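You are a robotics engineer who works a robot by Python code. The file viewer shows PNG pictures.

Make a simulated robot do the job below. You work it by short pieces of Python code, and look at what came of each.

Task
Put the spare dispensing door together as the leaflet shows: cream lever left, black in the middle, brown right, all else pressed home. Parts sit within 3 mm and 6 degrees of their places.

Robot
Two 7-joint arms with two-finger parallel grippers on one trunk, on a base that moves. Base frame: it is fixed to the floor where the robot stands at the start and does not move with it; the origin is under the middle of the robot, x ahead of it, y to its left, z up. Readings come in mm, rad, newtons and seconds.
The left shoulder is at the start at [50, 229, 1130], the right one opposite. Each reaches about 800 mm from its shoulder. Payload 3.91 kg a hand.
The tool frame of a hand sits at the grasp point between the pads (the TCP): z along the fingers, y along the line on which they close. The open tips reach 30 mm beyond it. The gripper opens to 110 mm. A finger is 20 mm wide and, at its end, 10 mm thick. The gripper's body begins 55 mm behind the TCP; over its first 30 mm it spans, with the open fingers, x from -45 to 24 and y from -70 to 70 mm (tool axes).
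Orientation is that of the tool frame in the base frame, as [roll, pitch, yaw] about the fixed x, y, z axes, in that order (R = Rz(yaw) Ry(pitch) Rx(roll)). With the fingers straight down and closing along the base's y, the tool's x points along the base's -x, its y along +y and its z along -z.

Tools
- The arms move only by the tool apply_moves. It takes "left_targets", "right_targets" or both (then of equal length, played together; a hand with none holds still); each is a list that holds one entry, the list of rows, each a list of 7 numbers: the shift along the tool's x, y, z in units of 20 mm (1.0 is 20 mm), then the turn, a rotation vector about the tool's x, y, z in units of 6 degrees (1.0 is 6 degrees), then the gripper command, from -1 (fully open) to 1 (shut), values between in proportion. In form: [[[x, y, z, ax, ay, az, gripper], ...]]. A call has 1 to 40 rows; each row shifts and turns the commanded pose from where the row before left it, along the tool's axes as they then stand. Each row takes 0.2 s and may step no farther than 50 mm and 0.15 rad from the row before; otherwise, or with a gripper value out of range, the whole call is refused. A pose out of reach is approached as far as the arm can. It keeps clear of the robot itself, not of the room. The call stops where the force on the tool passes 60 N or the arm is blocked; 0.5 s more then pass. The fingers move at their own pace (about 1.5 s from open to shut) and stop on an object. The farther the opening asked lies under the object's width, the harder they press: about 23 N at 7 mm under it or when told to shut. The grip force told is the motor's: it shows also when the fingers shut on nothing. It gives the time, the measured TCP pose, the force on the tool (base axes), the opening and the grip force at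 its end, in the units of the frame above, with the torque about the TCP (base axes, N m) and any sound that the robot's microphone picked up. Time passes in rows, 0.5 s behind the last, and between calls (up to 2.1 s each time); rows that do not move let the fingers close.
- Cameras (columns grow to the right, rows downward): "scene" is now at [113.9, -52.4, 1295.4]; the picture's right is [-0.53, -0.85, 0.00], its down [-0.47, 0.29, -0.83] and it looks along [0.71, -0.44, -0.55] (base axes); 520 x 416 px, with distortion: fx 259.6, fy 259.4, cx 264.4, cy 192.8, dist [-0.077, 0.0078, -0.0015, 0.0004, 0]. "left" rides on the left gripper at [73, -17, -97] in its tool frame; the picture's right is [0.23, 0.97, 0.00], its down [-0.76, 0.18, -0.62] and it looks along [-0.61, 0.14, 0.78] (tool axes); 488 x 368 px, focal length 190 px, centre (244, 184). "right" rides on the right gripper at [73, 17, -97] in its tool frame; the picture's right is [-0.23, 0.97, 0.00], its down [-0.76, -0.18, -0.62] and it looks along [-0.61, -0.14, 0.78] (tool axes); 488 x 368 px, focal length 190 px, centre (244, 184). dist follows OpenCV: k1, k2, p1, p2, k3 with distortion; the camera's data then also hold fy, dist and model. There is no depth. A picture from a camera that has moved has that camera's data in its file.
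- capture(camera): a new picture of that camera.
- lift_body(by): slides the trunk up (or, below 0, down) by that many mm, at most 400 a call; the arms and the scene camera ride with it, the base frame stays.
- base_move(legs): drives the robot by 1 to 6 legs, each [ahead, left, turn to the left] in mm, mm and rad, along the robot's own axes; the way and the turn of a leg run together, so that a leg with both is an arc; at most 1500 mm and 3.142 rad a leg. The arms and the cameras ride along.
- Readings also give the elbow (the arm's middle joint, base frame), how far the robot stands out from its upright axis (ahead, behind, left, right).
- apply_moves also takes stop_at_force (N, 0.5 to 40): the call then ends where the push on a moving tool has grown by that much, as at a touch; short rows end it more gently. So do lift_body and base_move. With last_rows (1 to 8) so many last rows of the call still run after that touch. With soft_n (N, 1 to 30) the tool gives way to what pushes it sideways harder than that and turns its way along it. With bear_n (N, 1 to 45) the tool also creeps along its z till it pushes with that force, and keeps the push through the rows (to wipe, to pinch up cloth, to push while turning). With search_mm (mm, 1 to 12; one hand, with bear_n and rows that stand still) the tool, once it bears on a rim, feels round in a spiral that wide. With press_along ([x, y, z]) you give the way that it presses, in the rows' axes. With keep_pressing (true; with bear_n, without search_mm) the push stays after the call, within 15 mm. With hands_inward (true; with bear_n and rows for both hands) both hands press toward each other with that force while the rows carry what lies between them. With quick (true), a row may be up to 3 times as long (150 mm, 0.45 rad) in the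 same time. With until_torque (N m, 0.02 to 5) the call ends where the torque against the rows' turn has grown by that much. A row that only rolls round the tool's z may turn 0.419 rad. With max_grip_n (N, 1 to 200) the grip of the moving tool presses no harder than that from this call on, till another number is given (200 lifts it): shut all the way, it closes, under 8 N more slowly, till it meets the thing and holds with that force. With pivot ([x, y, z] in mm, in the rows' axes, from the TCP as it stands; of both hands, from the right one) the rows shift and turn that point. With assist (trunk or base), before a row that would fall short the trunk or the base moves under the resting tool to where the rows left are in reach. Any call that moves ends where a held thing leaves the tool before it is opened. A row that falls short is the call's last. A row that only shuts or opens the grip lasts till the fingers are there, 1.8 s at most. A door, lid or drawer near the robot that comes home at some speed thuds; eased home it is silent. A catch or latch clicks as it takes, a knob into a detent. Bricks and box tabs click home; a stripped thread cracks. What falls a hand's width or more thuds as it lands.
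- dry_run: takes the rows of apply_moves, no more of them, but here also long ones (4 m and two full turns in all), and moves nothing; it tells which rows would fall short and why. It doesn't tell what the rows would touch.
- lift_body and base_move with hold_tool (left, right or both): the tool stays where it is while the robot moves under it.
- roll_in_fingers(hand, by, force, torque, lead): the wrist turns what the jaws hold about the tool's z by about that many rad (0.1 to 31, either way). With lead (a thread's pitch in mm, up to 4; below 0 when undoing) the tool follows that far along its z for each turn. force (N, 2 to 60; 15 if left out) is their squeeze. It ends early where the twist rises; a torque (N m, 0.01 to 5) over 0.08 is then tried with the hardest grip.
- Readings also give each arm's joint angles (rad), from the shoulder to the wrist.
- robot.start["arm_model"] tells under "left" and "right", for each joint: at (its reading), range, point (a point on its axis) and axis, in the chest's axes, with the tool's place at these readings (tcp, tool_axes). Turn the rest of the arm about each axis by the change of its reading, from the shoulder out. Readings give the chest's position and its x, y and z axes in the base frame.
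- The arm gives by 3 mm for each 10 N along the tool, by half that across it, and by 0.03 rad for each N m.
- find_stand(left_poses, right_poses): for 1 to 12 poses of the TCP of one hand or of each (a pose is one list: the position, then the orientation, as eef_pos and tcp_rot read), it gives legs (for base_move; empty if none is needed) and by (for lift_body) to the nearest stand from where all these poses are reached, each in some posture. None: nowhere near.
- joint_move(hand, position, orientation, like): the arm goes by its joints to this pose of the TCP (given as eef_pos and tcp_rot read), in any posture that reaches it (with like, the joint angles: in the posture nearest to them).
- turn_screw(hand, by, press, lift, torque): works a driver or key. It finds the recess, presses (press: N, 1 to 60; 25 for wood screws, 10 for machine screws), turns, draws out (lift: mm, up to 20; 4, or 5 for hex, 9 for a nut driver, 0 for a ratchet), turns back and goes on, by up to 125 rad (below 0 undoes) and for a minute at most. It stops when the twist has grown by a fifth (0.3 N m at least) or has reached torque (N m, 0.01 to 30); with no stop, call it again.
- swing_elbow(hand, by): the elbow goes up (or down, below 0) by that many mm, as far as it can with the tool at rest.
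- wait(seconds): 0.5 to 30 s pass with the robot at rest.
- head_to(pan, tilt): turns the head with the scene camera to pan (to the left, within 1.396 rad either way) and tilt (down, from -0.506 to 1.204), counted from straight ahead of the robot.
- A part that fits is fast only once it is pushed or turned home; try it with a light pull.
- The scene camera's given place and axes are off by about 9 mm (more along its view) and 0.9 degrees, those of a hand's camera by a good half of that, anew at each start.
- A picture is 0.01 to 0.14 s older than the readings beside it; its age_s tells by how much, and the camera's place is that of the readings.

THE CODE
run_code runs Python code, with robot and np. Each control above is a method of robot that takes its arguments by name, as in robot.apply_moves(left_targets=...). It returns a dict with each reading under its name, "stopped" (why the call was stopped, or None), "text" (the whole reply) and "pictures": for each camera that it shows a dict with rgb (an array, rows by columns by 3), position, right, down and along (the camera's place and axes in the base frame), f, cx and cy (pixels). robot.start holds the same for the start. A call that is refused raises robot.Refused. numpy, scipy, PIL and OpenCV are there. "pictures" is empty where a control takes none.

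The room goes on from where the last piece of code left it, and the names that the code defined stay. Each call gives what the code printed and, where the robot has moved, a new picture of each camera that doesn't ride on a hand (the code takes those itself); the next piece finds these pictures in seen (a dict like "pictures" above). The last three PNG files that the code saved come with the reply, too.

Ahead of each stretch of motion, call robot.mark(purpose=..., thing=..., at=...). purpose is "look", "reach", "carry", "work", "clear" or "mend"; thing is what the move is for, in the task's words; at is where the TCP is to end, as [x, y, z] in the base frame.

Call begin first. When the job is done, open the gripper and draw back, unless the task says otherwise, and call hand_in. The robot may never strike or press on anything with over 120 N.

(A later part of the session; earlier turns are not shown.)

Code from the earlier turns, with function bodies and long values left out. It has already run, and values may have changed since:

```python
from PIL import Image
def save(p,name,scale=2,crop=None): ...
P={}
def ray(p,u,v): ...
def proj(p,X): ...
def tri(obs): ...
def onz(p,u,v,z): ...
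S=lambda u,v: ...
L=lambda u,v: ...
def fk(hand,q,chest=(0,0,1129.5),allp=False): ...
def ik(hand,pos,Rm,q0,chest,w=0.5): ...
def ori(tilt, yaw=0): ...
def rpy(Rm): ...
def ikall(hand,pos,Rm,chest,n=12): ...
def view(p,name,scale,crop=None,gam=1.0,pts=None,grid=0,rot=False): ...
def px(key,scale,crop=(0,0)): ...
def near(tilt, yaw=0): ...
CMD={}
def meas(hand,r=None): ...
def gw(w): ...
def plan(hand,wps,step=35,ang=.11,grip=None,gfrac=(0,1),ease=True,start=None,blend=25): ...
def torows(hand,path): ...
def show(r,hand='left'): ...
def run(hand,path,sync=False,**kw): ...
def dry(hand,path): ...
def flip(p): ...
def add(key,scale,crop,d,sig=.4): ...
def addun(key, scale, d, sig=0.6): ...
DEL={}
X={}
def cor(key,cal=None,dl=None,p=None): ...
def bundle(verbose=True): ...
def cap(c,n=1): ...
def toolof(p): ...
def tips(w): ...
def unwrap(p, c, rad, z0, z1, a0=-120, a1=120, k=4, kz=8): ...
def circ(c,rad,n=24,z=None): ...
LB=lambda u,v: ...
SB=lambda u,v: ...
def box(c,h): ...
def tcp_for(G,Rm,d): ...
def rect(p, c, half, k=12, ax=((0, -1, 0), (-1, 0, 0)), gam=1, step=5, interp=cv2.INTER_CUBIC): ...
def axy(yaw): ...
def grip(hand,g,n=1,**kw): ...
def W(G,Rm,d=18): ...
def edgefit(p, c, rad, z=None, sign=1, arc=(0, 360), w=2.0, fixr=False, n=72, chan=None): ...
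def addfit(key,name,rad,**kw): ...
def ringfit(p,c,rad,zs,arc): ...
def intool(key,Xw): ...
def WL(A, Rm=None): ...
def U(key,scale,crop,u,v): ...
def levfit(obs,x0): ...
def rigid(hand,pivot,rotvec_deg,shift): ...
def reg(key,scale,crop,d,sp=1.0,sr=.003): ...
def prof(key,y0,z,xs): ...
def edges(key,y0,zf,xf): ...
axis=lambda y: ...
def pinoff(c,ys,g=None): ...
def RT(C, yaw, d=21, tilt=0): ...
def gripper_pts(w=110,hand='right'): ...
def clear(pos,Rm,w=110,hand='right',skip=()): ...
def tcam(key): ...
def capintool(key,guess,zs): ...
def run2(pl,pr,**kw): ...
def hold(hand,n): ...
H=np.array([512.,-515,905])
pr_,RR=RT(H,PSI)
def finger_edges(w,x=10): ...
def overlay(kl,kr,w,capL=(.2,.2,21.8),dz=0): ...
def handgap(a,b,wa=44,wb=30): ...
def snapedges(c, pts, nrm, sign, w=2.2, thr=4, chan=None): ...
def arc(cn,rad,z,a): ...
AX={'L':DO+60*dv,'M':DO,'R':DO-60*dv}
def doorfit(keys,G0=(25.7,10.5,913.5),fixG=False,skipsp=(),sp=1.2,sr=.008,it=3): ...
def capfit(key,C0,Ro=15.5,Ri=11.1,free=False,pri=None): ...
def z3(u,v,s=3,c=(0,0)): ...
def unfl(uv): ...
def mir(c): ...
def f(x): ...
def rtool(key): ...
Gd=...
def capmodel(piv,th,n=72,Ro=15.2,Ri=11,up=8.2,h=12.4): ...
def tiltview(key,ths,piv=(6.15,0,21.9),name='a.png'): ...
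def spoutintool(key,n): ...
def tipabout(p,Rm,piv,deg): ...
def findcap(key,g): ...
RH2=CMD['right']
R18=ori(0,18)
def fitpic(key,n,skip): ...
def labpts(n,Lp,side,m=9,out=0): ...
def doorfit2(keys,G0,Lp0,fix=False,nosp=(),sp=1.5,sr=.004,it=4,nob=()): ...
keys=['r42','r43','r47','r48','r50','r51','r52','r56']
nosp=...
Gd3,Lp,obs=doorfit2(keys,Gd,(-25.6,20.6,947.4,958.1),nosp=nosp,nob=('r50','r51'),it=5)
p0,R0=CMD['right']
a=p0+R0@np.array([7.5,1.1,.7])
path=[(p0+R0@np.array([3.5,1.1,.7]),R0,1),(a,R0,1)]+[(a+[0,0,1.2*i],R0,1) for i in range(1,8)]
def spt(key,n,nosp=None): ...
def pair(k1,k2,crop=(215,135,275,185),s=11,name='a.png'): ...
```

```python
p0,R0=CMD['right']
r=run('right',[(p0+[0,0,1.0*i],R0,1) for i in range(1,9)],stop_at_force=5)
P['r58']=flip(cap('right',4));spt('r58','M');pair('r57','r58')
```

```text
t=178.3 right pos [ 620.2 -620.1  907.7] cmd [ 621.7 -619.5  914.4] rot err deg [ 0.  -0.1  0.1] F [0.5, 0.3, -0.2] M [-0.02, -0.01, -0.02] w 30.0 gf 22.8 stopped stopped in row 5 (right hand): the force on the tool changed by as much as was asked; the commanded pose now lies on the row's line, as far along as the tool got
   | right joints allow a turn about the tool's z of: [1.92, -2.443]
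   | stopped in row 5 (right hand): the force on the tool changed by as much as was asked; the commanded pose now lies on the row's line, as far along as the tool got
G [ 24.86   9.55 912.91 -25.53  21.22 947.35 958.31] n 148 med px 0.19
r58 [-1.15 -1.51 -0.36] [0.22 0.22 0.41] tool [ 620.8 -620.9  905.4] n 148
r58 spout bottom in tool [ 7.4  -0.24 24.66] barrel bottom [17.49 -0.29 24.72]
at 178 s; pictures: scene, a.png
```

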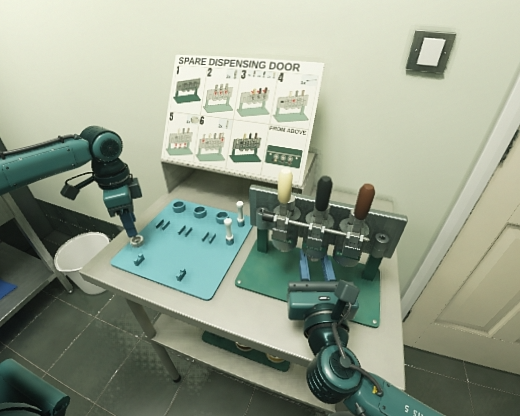

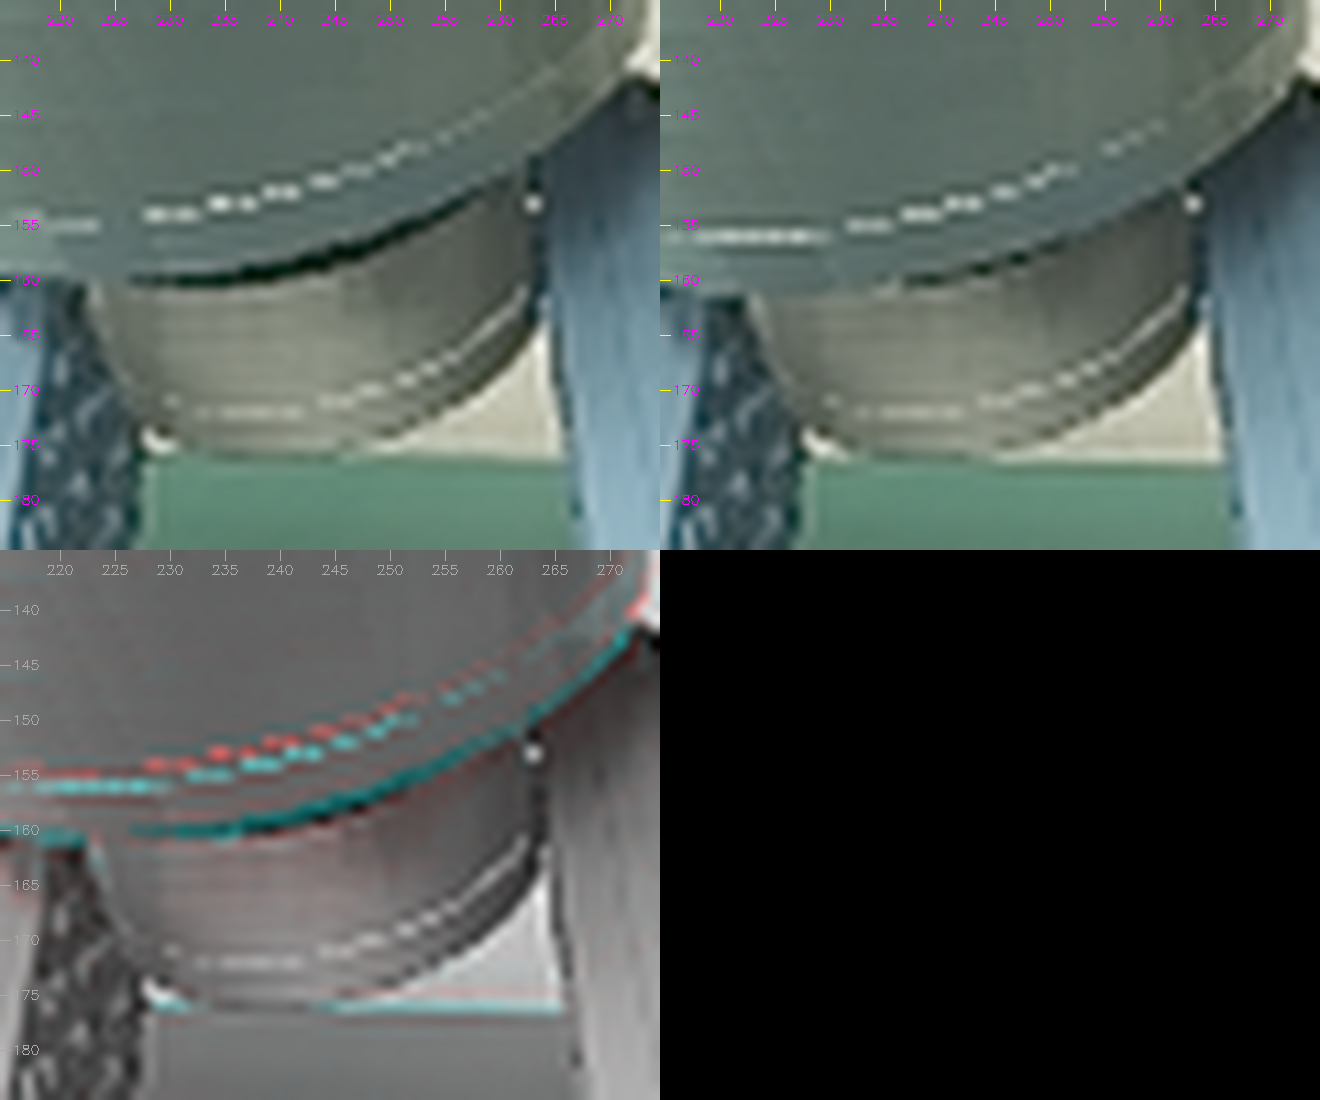

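```python
p0,R0=CMD['right']
r=run('right',[(p0+[0,0,1.2*i],R0,1) for i in range(1,11)],stop_at_force=15)
P['r59']=flip(cap('right',4));spt('r59','M');pair('r58','r59')
```

```text
t=181.0 right pos [ 621.6 -620.3  913.4] cmd [ 620.2 -620.1  919.7] rot err deg [-0.3  0.7 -0.2] F [1.5, -0.1, -7.5] M [-0.08, 0.21, 0.02] w 30.0 gf 23.2 stopped stopped in row 10 (right hand): the force on the tool changed by as much as was asked; the commanded pose now lies on the row's line, as far along as the tool got
   | right joints allow a turn about the tool's z of: [1.92, -2.443]
   | heard: snap
   | stopped in row 10 (right hand): the force on the tool changed by as much as was asked; the commanded pose now lies on the row's line, as far along as the tool got
G [ 24.86   9.55 912.91 -25.53  21.22 947.35 958.31] n 150 med px 0.22
r59 [-1.35 -1.   -1.42] [0.29 0.2  0.42] tool [ 620.8 -620.9  911.6] n 150
r59 spout bottom in tool [ 1.5  -0.21 24.6 ] barrel bottom [11.6  -0.25 24.54]
at 181 s; pictures: scene, a.png
```

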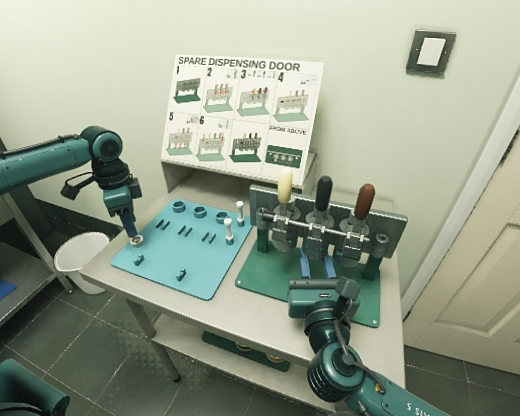

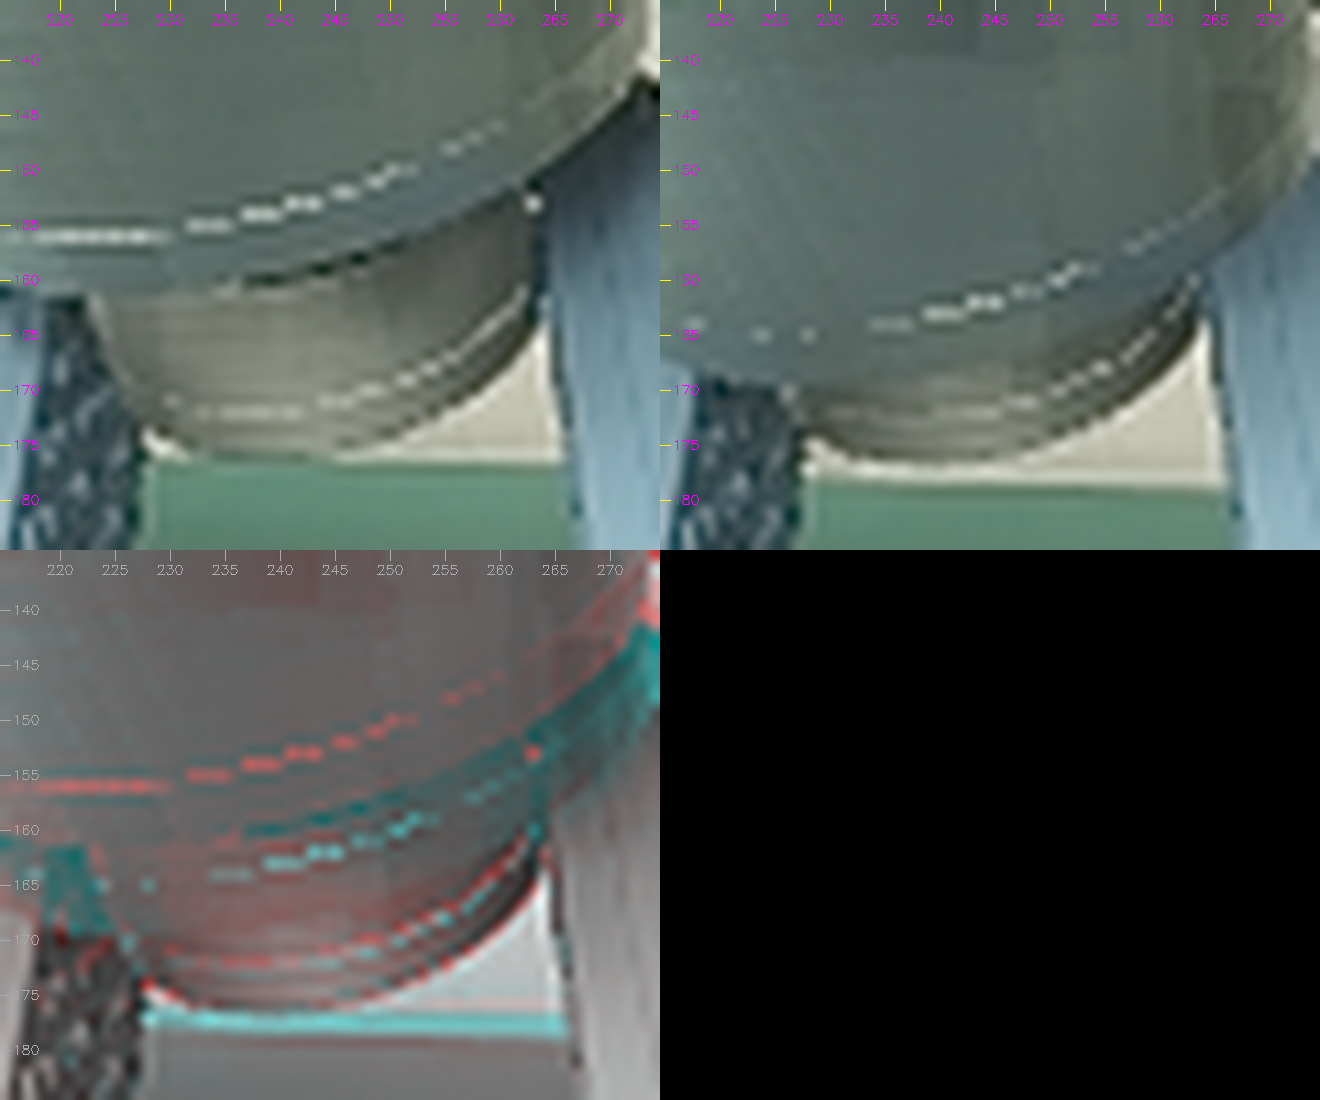

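```python
tL3=findcap('l56',X['cL']);print(meas('left')[0],CMD['left'][0])
p0,R0=CMD['right'];z0=p0[2]
r=run('right',[(p0+[0,0,-d],R0,1) for d in (2.2,4.4,4.4,4.4)])
ok=r['right_force'][2]>1.5 and r['right_eef_pos'][2]>z0-1.8
print('holds',ok)
if ok:
    robot.mark(purpose='clear',thing='cap',at=[465,-562,894])
    r=grip('right',gw(38))
    p0,R0=CMD['right'];h=R18[:,2]
    PRE=(RH2[0]-45*RR[:,2],RR)
    pr=plan('right',[(p0-45*h-[0,0,5],R18),PRE],step=22,ang=.08,blend=15,grip=gw(44),gfrac=(.5,1))
    pL0,RL0=CMD['left']
    pl=plan('left',[pL0+RL0@np.array([tL3[0]+.5,tL3[1]-.1,tL3[2]-21.2])],step=12)
    print([clear(q,Q,44,skip=('barrels',))[0] for q,Q,g in pr],pl[-1][0])
    robot.mark(purpose='reach',thing='cap',at=[float(v) for v in pl[-1][0].round()])
    r=run2(pl,pr)
    r=grip('left',1)
    P['r60']=flip(cap('right',4));P['l60']=flip(cap('left',4))
    view(flip(cor('r60')),'a.png',6,(290,10,488,110),gam=.7);view(P['l60'],'b.png',6,(170,130,320,290));capintool('l60',(0,0),(21.,))
```

```text
(array([ 603.931, -188.178,  838.797]), np.float64(15.548678493994457), np.float64(0.13879012892492504)) (array([ 603.959, -188.28 ,  838.797]), np.float64(11.008407819629118), np.float64(0.13358721329283654))
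cap top in tool [ 0.01  -1.438 68.154] picture pose [ 605.041 -187.589  906.957]
[ 605.4 -187.6  907.2] [ 605.5 -191.5  905. ]
t=181.8 right pos [ 620.8 -620.9  912.2] cmd [ 621.6 -620.3  909. ] rot err deg [ 0.3 -0.9  0.2] F [0.0, -0.3, 3.6] M [0.02, -0.02, -0.03] w 30.0 gf 23.1 stopped None
   | right joints allow a turn about the tool's z of: [1.92, -2.443]
holds True
t=182.4 right pos [ 621.6 -619.3  909.2] cmd [ 621.6 -620.3  909. ] rot err deg [ 0.2 -0.6  0.3] F [0.7, 0.9, 0.5] M [0.0, 0.0, 0.05] w 38.2 gf 0.0 stopped None
   | right joints allow a turn about the tool's z of: [1.92, -2.443]
[20.6, 35.3, 40.4, 38.7, 37.2, 35.7, 34.2, 32.8, 31.3, 31.2, 31.7] [ 604.052 -192.227  858.046]
t=185.2 left pos [ 603.7 -188.8  860.3] cmd [ 604.1 -192.2  858. ] rot err deg [0.2 0.1 0. ] F [-0.1, -0.5, -0.5] M [-0.01, -0.02, 0.01] w 43.7 gf 0.1 stopped None
   | left joints allow a turn about the tool's z of: [2.443, -3.491]
   | right joints allow a turn about the tool's z of: [1.047, -2.094]
t=185.2 right pos [ 464.1 -560.6  892.5] cmd [ 465.5 -561.5  893.8] rot err deg [-0.  -0.6  0.1] F [0.0, 0.3, -0.2] M [0.01, 0.01, 0.03] w 44.2 gf 0.0 stopped None
   | left joints allow a turn about the tool's z of: [2.443, -3.491]
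   | right joints allow a turn about the tool's z of: [1.047, -2.094]
t=186.0 left pos [ 603.7 -188.7  860.3] cmd [ 604.1 -192.2  858. ] rot err deg [0.2 0.1 0. ] F [0.1, -0.3, -0.6] M [0.02, 0.03, 0.01] w 29.5 gf 23.0 stopped None
   | left joints allow a turn about the tool's z of: [2.443, -3.491]
21.0 (array([ 0.632,  0.035, 21.   ]), np.float64(11.059844763126662), np.float64(0.13777907541119588)) (array([ 0.224,  0.217, 21.   ]), np.float64(15.1066539830258), np.float64(0.22487744961773137))
at 186 s; pictures: scene, a.png, b.png
```

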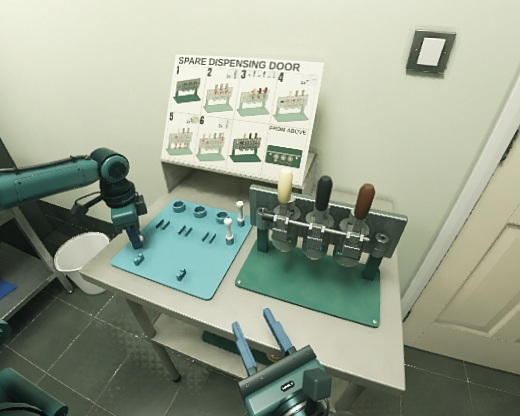

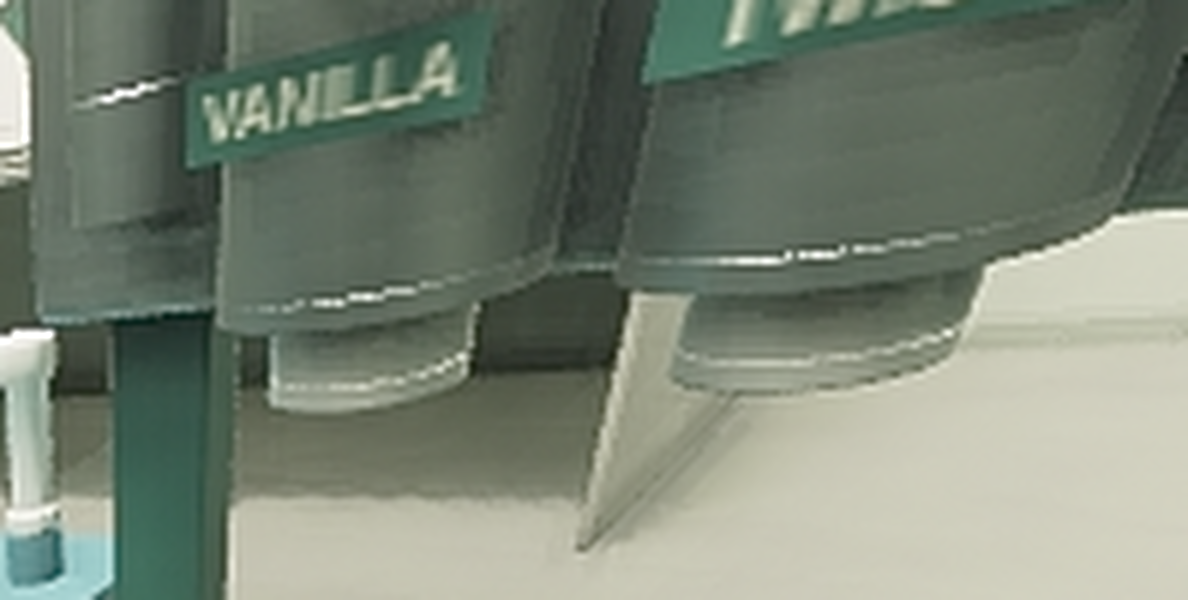

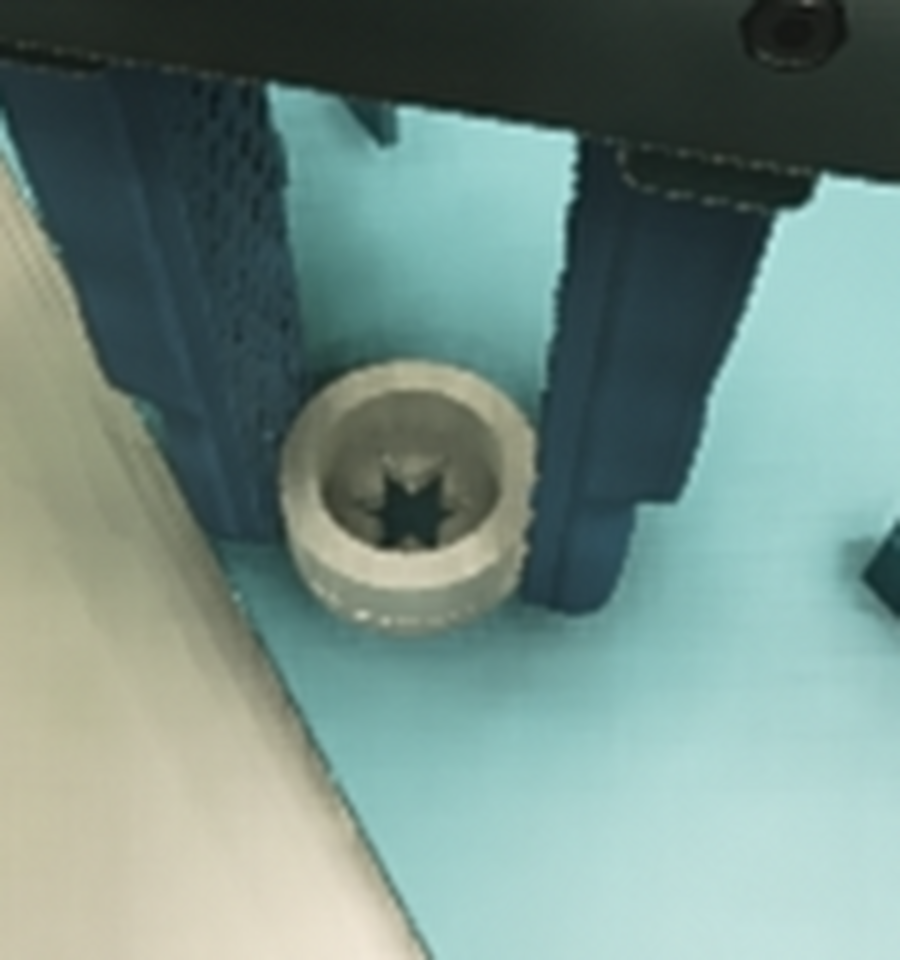

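```python
pl=plan('left',[CMD['left'][0]+[0,0,40],np.array([552,-420,930.]),H+[0,0,19.5]],step=35)
pr=hold('right',len(pl)-1)+plan('right',[RH2[0]],step=18,grip=gw(42))
print(len(pl),len(pr),min(clear(q,Q,30,'left') for q,Q,g in pl[2:]))
n=max(len(pl),len(pr));pl2=pl+[pl[-1]]*(n-len(pl));print([handgap(a,b,30,44) for a,b in zip(pl2,pr)])
robot.mark(purpose='carry',thing='cap',at=[512,-515,924])
r=run2(pl,pr)
P['r61']=flip(cap('right',4));P['l61']=flip(cap('left',4));overlay('l61','r61',r['right_gripper_width'],capL=(.45,.1,21.3))
```

```text
13 17 (22.7, 'ledges')
[274, 270, 246, 216, 187, 161, 137, 118, 97, 67, 36, 18, 16, 16, 15, 15, 16]
t=190.0 left pos [ 510.6 -512.6  926.3] cmd [ 512.  -515.   924.5] rot err deg [0.2 0.1 0. ] F [-0.7, -0.5, -0.3] M [0.03, 0.02, 0.0] w 29.5 gf 22.8 stopped None
   | left joints allow a turn about the tool's z of: [3.491, -2.269]
   | right joints allow a turn about the tool's z of: [1.396, -2.269]
t=190.0 right pos [ 497.1 -529.6  892.8] cmd [ 497.3 -529.6  893.8] rot err deg [ 0.1 -0.7  0.2] F [-0.1, 1.5, 0.0] M [0.0, -0.01, 0.02] w 42.1 gf 0.1 stopped None
   | left joints allow a turn about the tool's z of: [3.491, -2.269]
   | right joints allow a turn about the tool's z of: [1.396, -2.269]
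cap in right tool [12.012 -2.82  21.828]
at 190 s; pictures: scene, a.png, b.png
```

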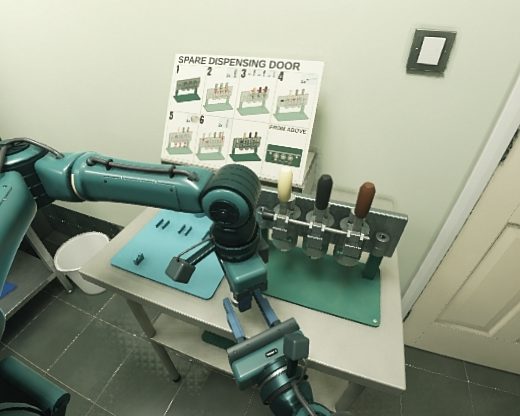

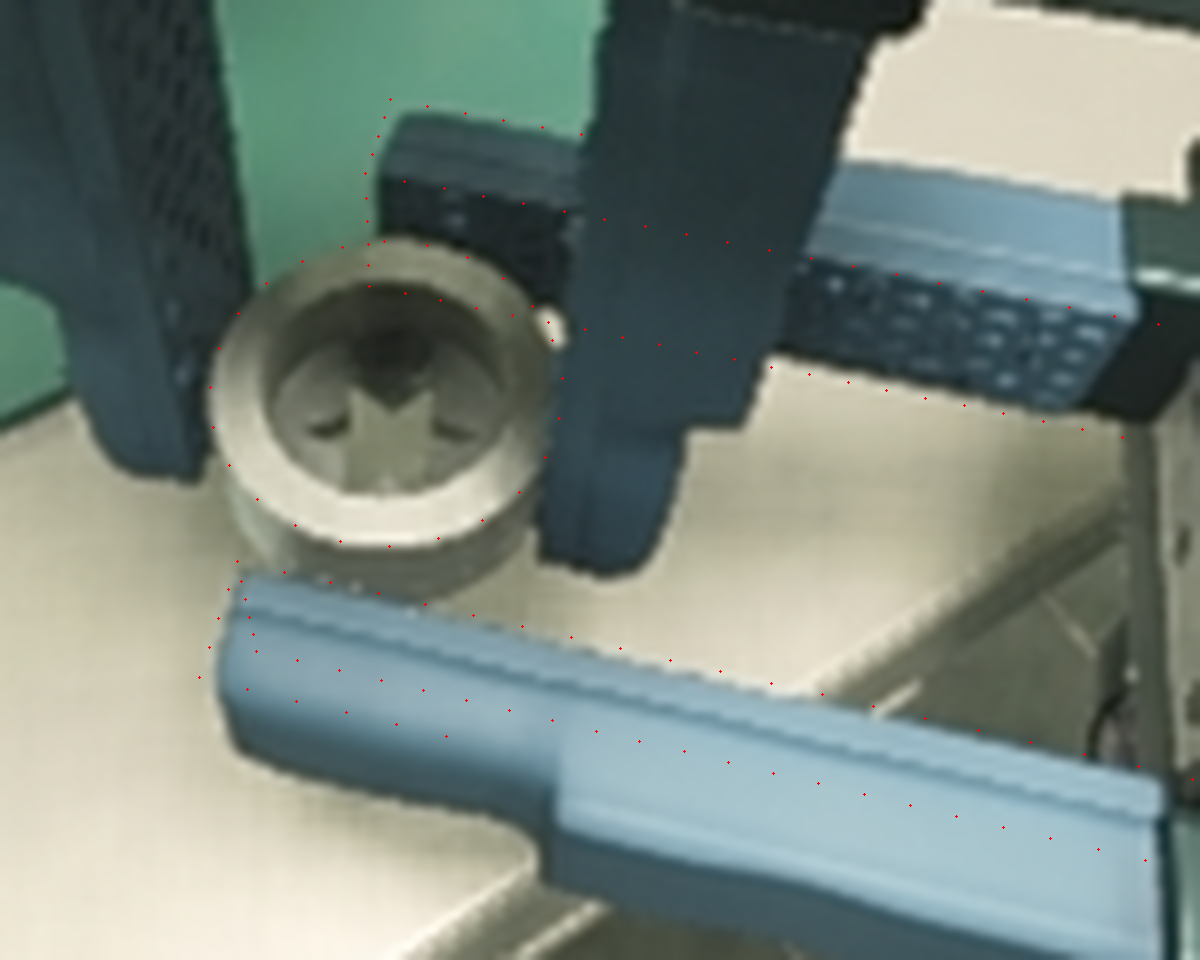

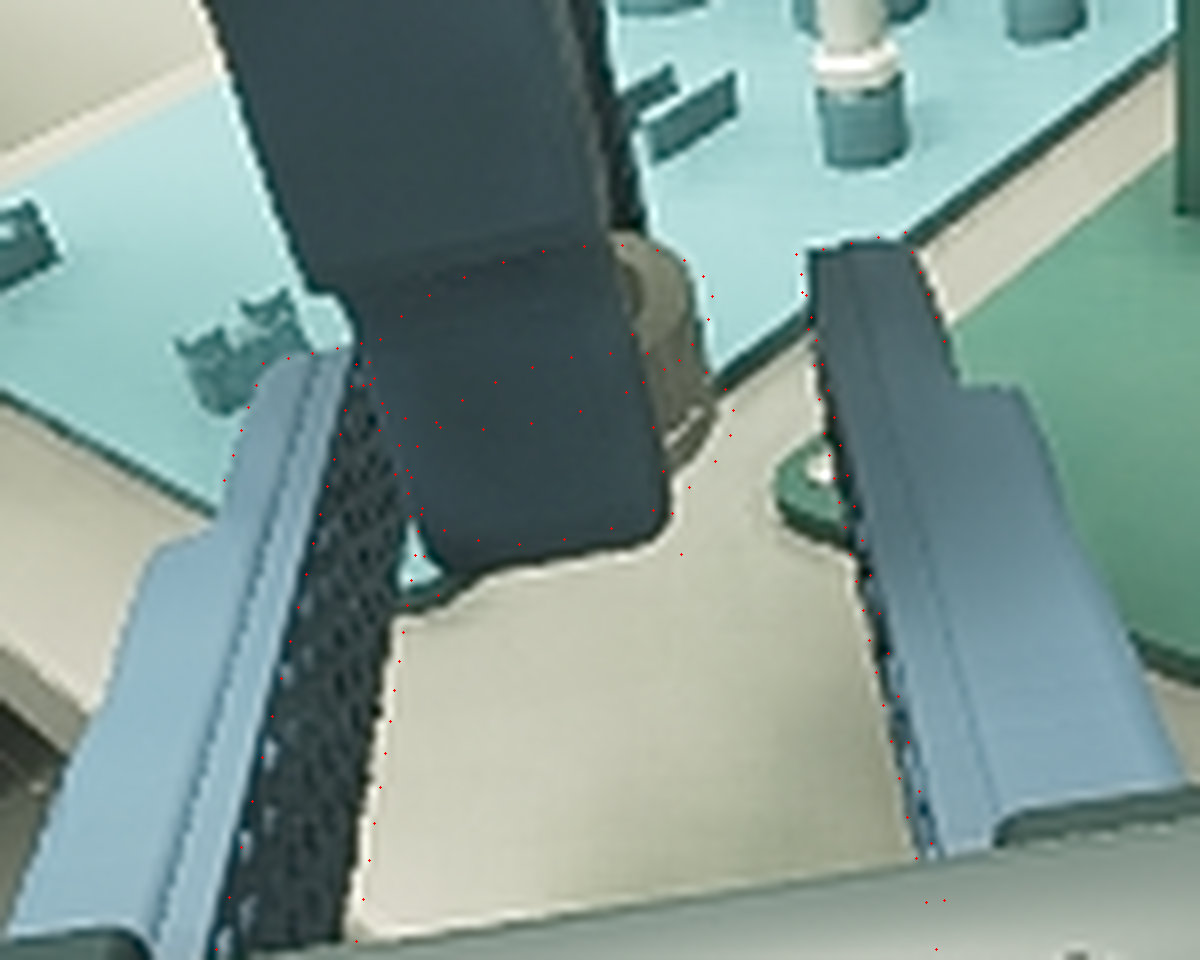

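```python
p0,R0=CMD['right'];q=p0+R0@np.array([1.3,-3.3,0])
r=run('right',[((p0+q)/2,R0,gw(42)),(q,R0,gw(38)),(q,R0,1)]);show(r,'left')
P['r62']=flip(cap('right',4));P['l62']=flip(cap('left',4));overlay('l62','r62',31,capL=(.45,.1,21.3))
```

```text
t=191.2 right pos [ 495.2 -527.7  893.7] cmd [ 495.  -527.3  895.1] rot err deg [ 0.  -0.7  0.2] F [-0.7, 1.2, -0.1] M [-0.03, 0.01, 0.0] w 30.1 gf 24.0 stopped None
   | right joints allow a turn about the tool's z of: [1.222, -2.269]
t=191.2 left pos [ 510.8 -512.7  926.4] cmd [ 512.  -515.   924.5] rot err deg [ 0.1 -0.   0. ] F [0.1, -0.6, 0.0] M [-0.06, -0.05, 0.0] w 29.5 gf 23.2 stopped None
   | right joints allow a turn about the tool's z of: [1.222, -2.269]
cap in right tool [11.19   0.118 21.88 ]
at 191 s; pictures: scene, a.png, b.png
```

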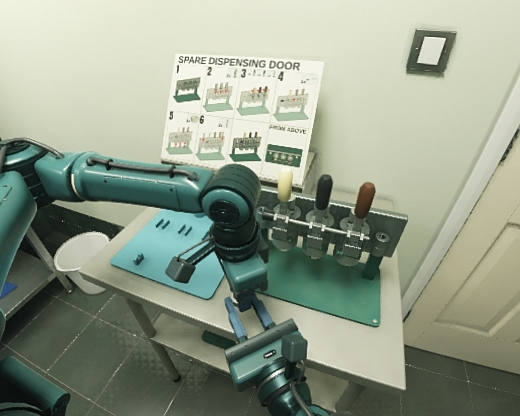

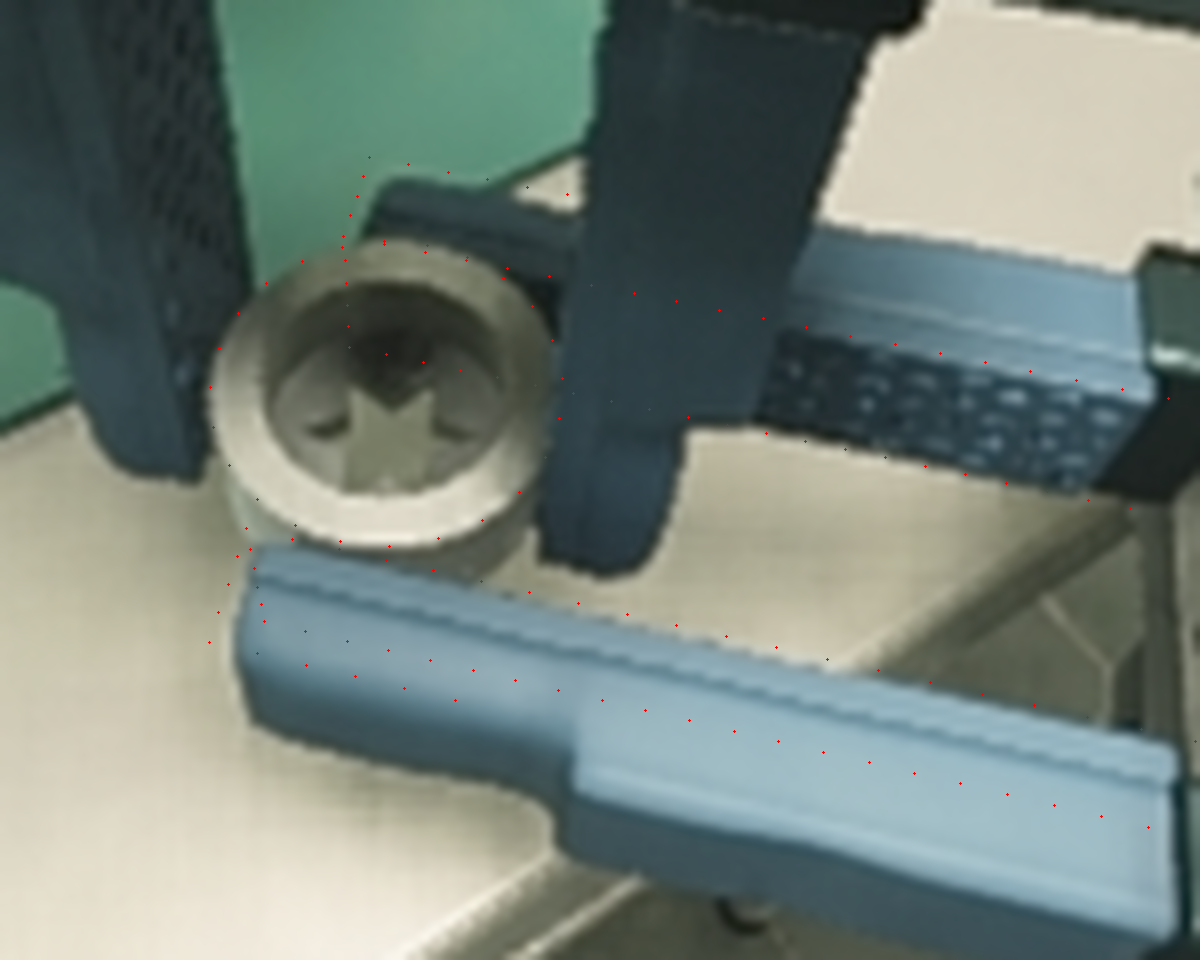

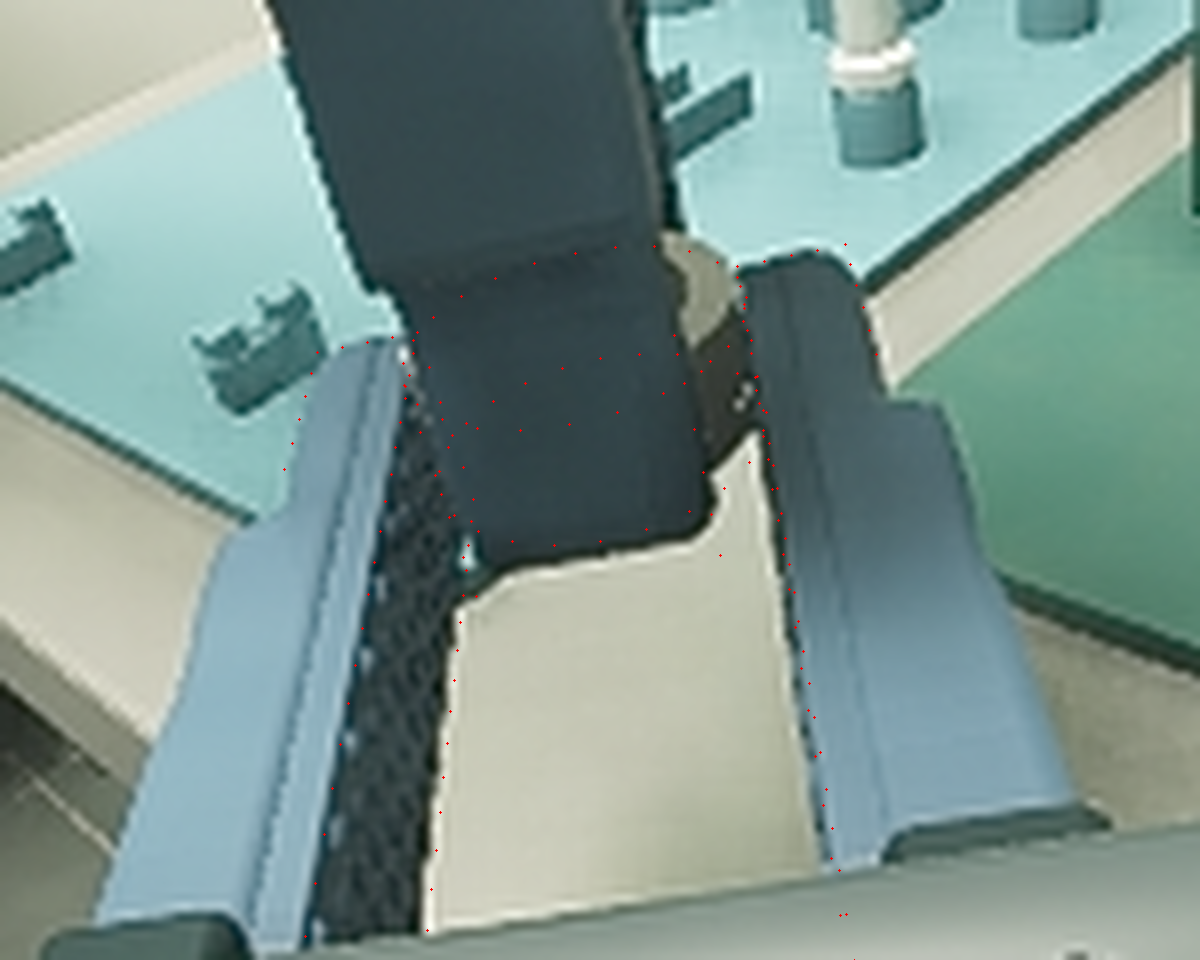

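```python
ims=[]
for key,g in (('r47','gF'),('r56','gF'),('r52','gF'),('r52','gB'),('l43','gF'),('l40','gF')):
    c=cor(key);d=X[g][:2]-c['position'][:2];d/=np.linalg.norm(d)
    im=rect(c,np.r_[X[g][:2],865],(18,42),k=9,ax=((d[1],-d[0],0),(0,0,-1)),gam=1.0);ims.append(im)
    print(key,'elev',np.degrees(np.arctan2(c['position'][2]-865,np.linalg.norm(X[g][:2]-c['position'][:2]))).round())
Image.fromarray(np.hstack(ims[:4])).save('a.png')
Image.fromarray(np.hstack(ims[4:])).save('b.png')
```

```text
r47 elev 22.0
r56 elev 19.0
r52 elev 16.0
r52 elev 14.0
l43 elev 33.0
l40 elev 40.0
at 191 s; pictures: a.png, b.png
```

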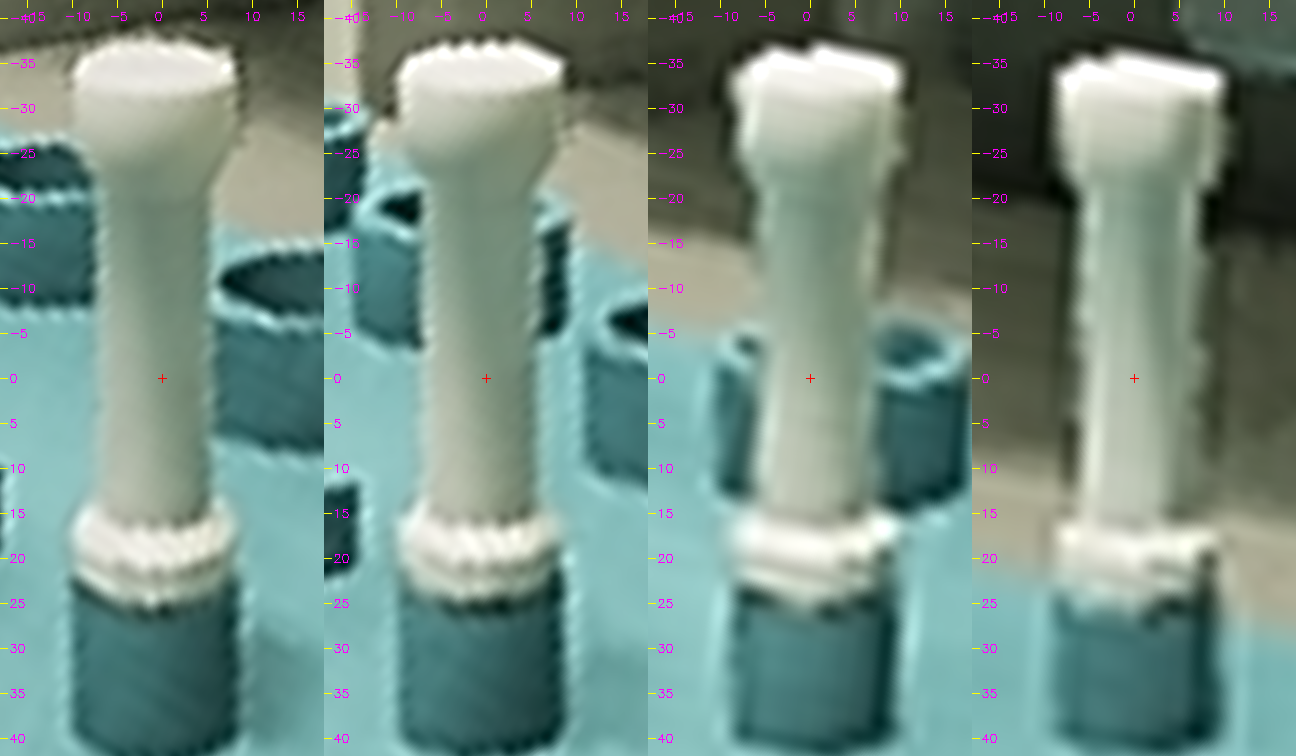

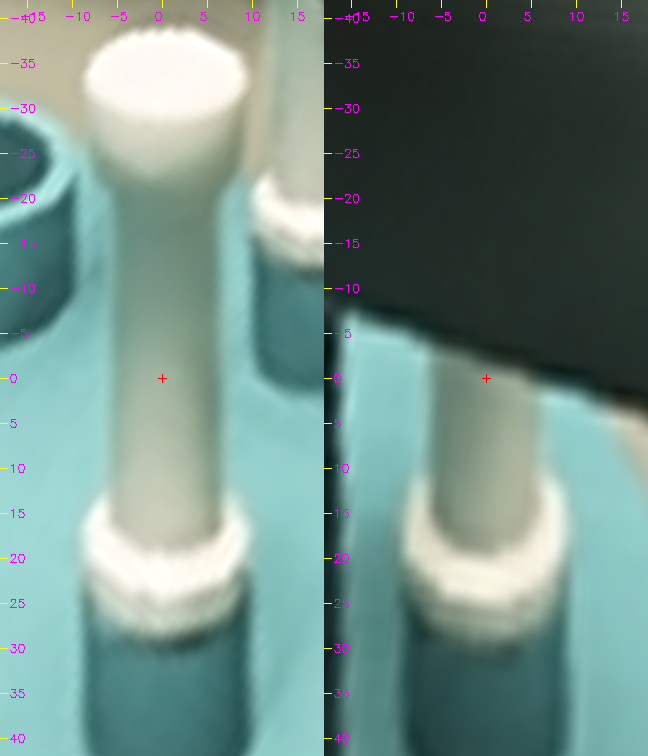

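```python
robot.mark(purpose='clear',thing='cap',at=[687,-406,950])
r=grip('left',gw(44));show(r,'right')
P['l63']=flip(cap('left',4))
RP=near(90,-90)
pl=plan('left',[CMD['left'][0]+[0,0,34],(np.array([575,-430,968.]),near(90,-72)),(np.array([645,-404,962.]),RP),(np.array([687.5,-406.5,950.]),RP)],step=30,grip=gw(32),gfrac=(.3,.9))
T=(np.array([621.5,-680.5,893.5]),R18)
pr=hold('right',3)+plan('right',[(T[0]-50*R18[:,2],R18),T],step=22,ang=.08,blend=15)
n=max(len(pl),len(pr));pl=pl+[pl[-1]]*(n-len(pl));pr=pr+[pr[-1]]*(n-len(pr))
print([handgap(a,b) for a,b in zip(pl,pr)],[clear(q,Q,30)[0] for q,Q,g in pr]);print([clear(q,Q,40,'left') for q,Q,g in pl])
print('to mounted caps',[min(np.linalg.norm((q+gripper_pts(30)@Q.T)[:,:2]-AX[m],axis=1).min() for q,Q,g in pr).round() for m in 'LM'])
t=robot.dry_run(left_targets=[torows('left',pl)],right_targets=[torows('right',pr)])['text'];print(t)
if 'every row is in reach' in t and min(clear(q,Q,40,'left')[0] for q,Q,g in pl)>12:
    robot.mark(purpose='carry',thing='cap',at=[float(a) for a in T[0].round()])
    r=run2(pl,pr)
    P['r64']=flip(cap('right',4));P['l64']=flip(cap('left',4))
    spt('r64','R')
    tp,tR=rtool('r64');x,E=capfit('r64',tp+tR@np.array([12,0,24]),15.35);print(x[3:].round(2),'cap in tool',(tR.T@(x[:3]-tp)).round(2))
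    c=flip(cor('r64'));view(c,'a.png',2.5);pair('r56','r64',name='b.png')
    view(tcam('l63'),'c.png',12,(205,175,305,270),gam=.7,grid=10)
```

```text
t=191.8 left pos [ 510.8 -512.7  926.4] cmd [ 512.  -515.   924.5] rot err deg [ 0.1 -0.   0. ] F [0.2, 0.1, -0.1] M [-0.04, 0.02, -0.01] w 43.8 gf 0.2 stopped None
   | left joints allow a turn about the tool's z of: [3.491, -2.269]
t=191.8 right pos [ 495.7 -528.1  893.6] cmd [ 495.  -527.3  895.1] rot err deg [ 0.  -0.8 -0.1] F [-0.5, -0.3, 0.6] M [0.0, -0.04, -0.01] w 29.7 gf 23.3 stopped None
   | left joints allow a turn about the tool's z of: [3.491, -2.269]
[9, 18, 26, 29, 47, 80, 115, 147, 175, 195, 209, 225, 232, 224, 215, 212] [31.1, 31.1, 31.1, 31.0, 30.9, 30.7, 30.5, 30.3, 30.2, 30.0, 28.6, 23.3, 19.7, 19.5, 19.5, 19.5]
[(22.7, 'ledges'), (22.1, 'ledges'), (16.6, 'ledges'), (24.4, 'ledges'), (29.3, 'ledges'), (26.2, 'back'), (20.3, 'back'), (20.1, 'back'), (18.2, 'back'), (19.6, 'back'), (19.0, 'back'), (18.5, 'back'), (18.5, 'back'), (18.5, 'back'), (18.5, 'back'), (18.5, 'back')]
to mounted caps [np.float64(91.0), np.float64(35.0)]
every row is in reach
t=195.4 left pos [ 686.8 -403.3  951.6] cmd [ 687.5 -406.5  950. ] rot err deg [0.1 0.1 0.2] F [0.8, -0.3, -0.8] M [0.03, 0.0, -0.02] w 31.6 gf 0.0 stopped None
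   | left joints allow a turn about the tool's z of: [2.094, -3.84]
   | right joints allow a turn about the tool's z of: [2.793, -2.269]
t=195.4 right pos [ 621.6 -680.7  894.5] cmd [ 621.5 -680.5  893.5] rot err deg [ 0.4 -0.5 -0.3] F [-0.2, 0.4, -0.6] M [0.05, -0.01, -0.01] w 29.7 gf 22.9 stopped None
   | left joints allow a turn about the tool's z of: [2.094, -3.84]
   | right joints allow a turn about the tool's z of: [2.793, -2.269]
G [ 24.86   9.55 912.91 -25.53  21.22 947.35 958.31] n 142 med px 0.28
r64 [-0.51  0.13  0.43] [0.19 0.58 0.1 ] tool [ 621.  -681.1  892.5] n 142
r64 spout bottom in tool [20.34 -0.89 24.29] barrel bottom [30.44 -0.98 24.31]
[12.82 15.35 11.01] cap in tool [11.41 -0.45 25.43]
at 195 s; pictures: scene, a.png, b.png, c.png
```

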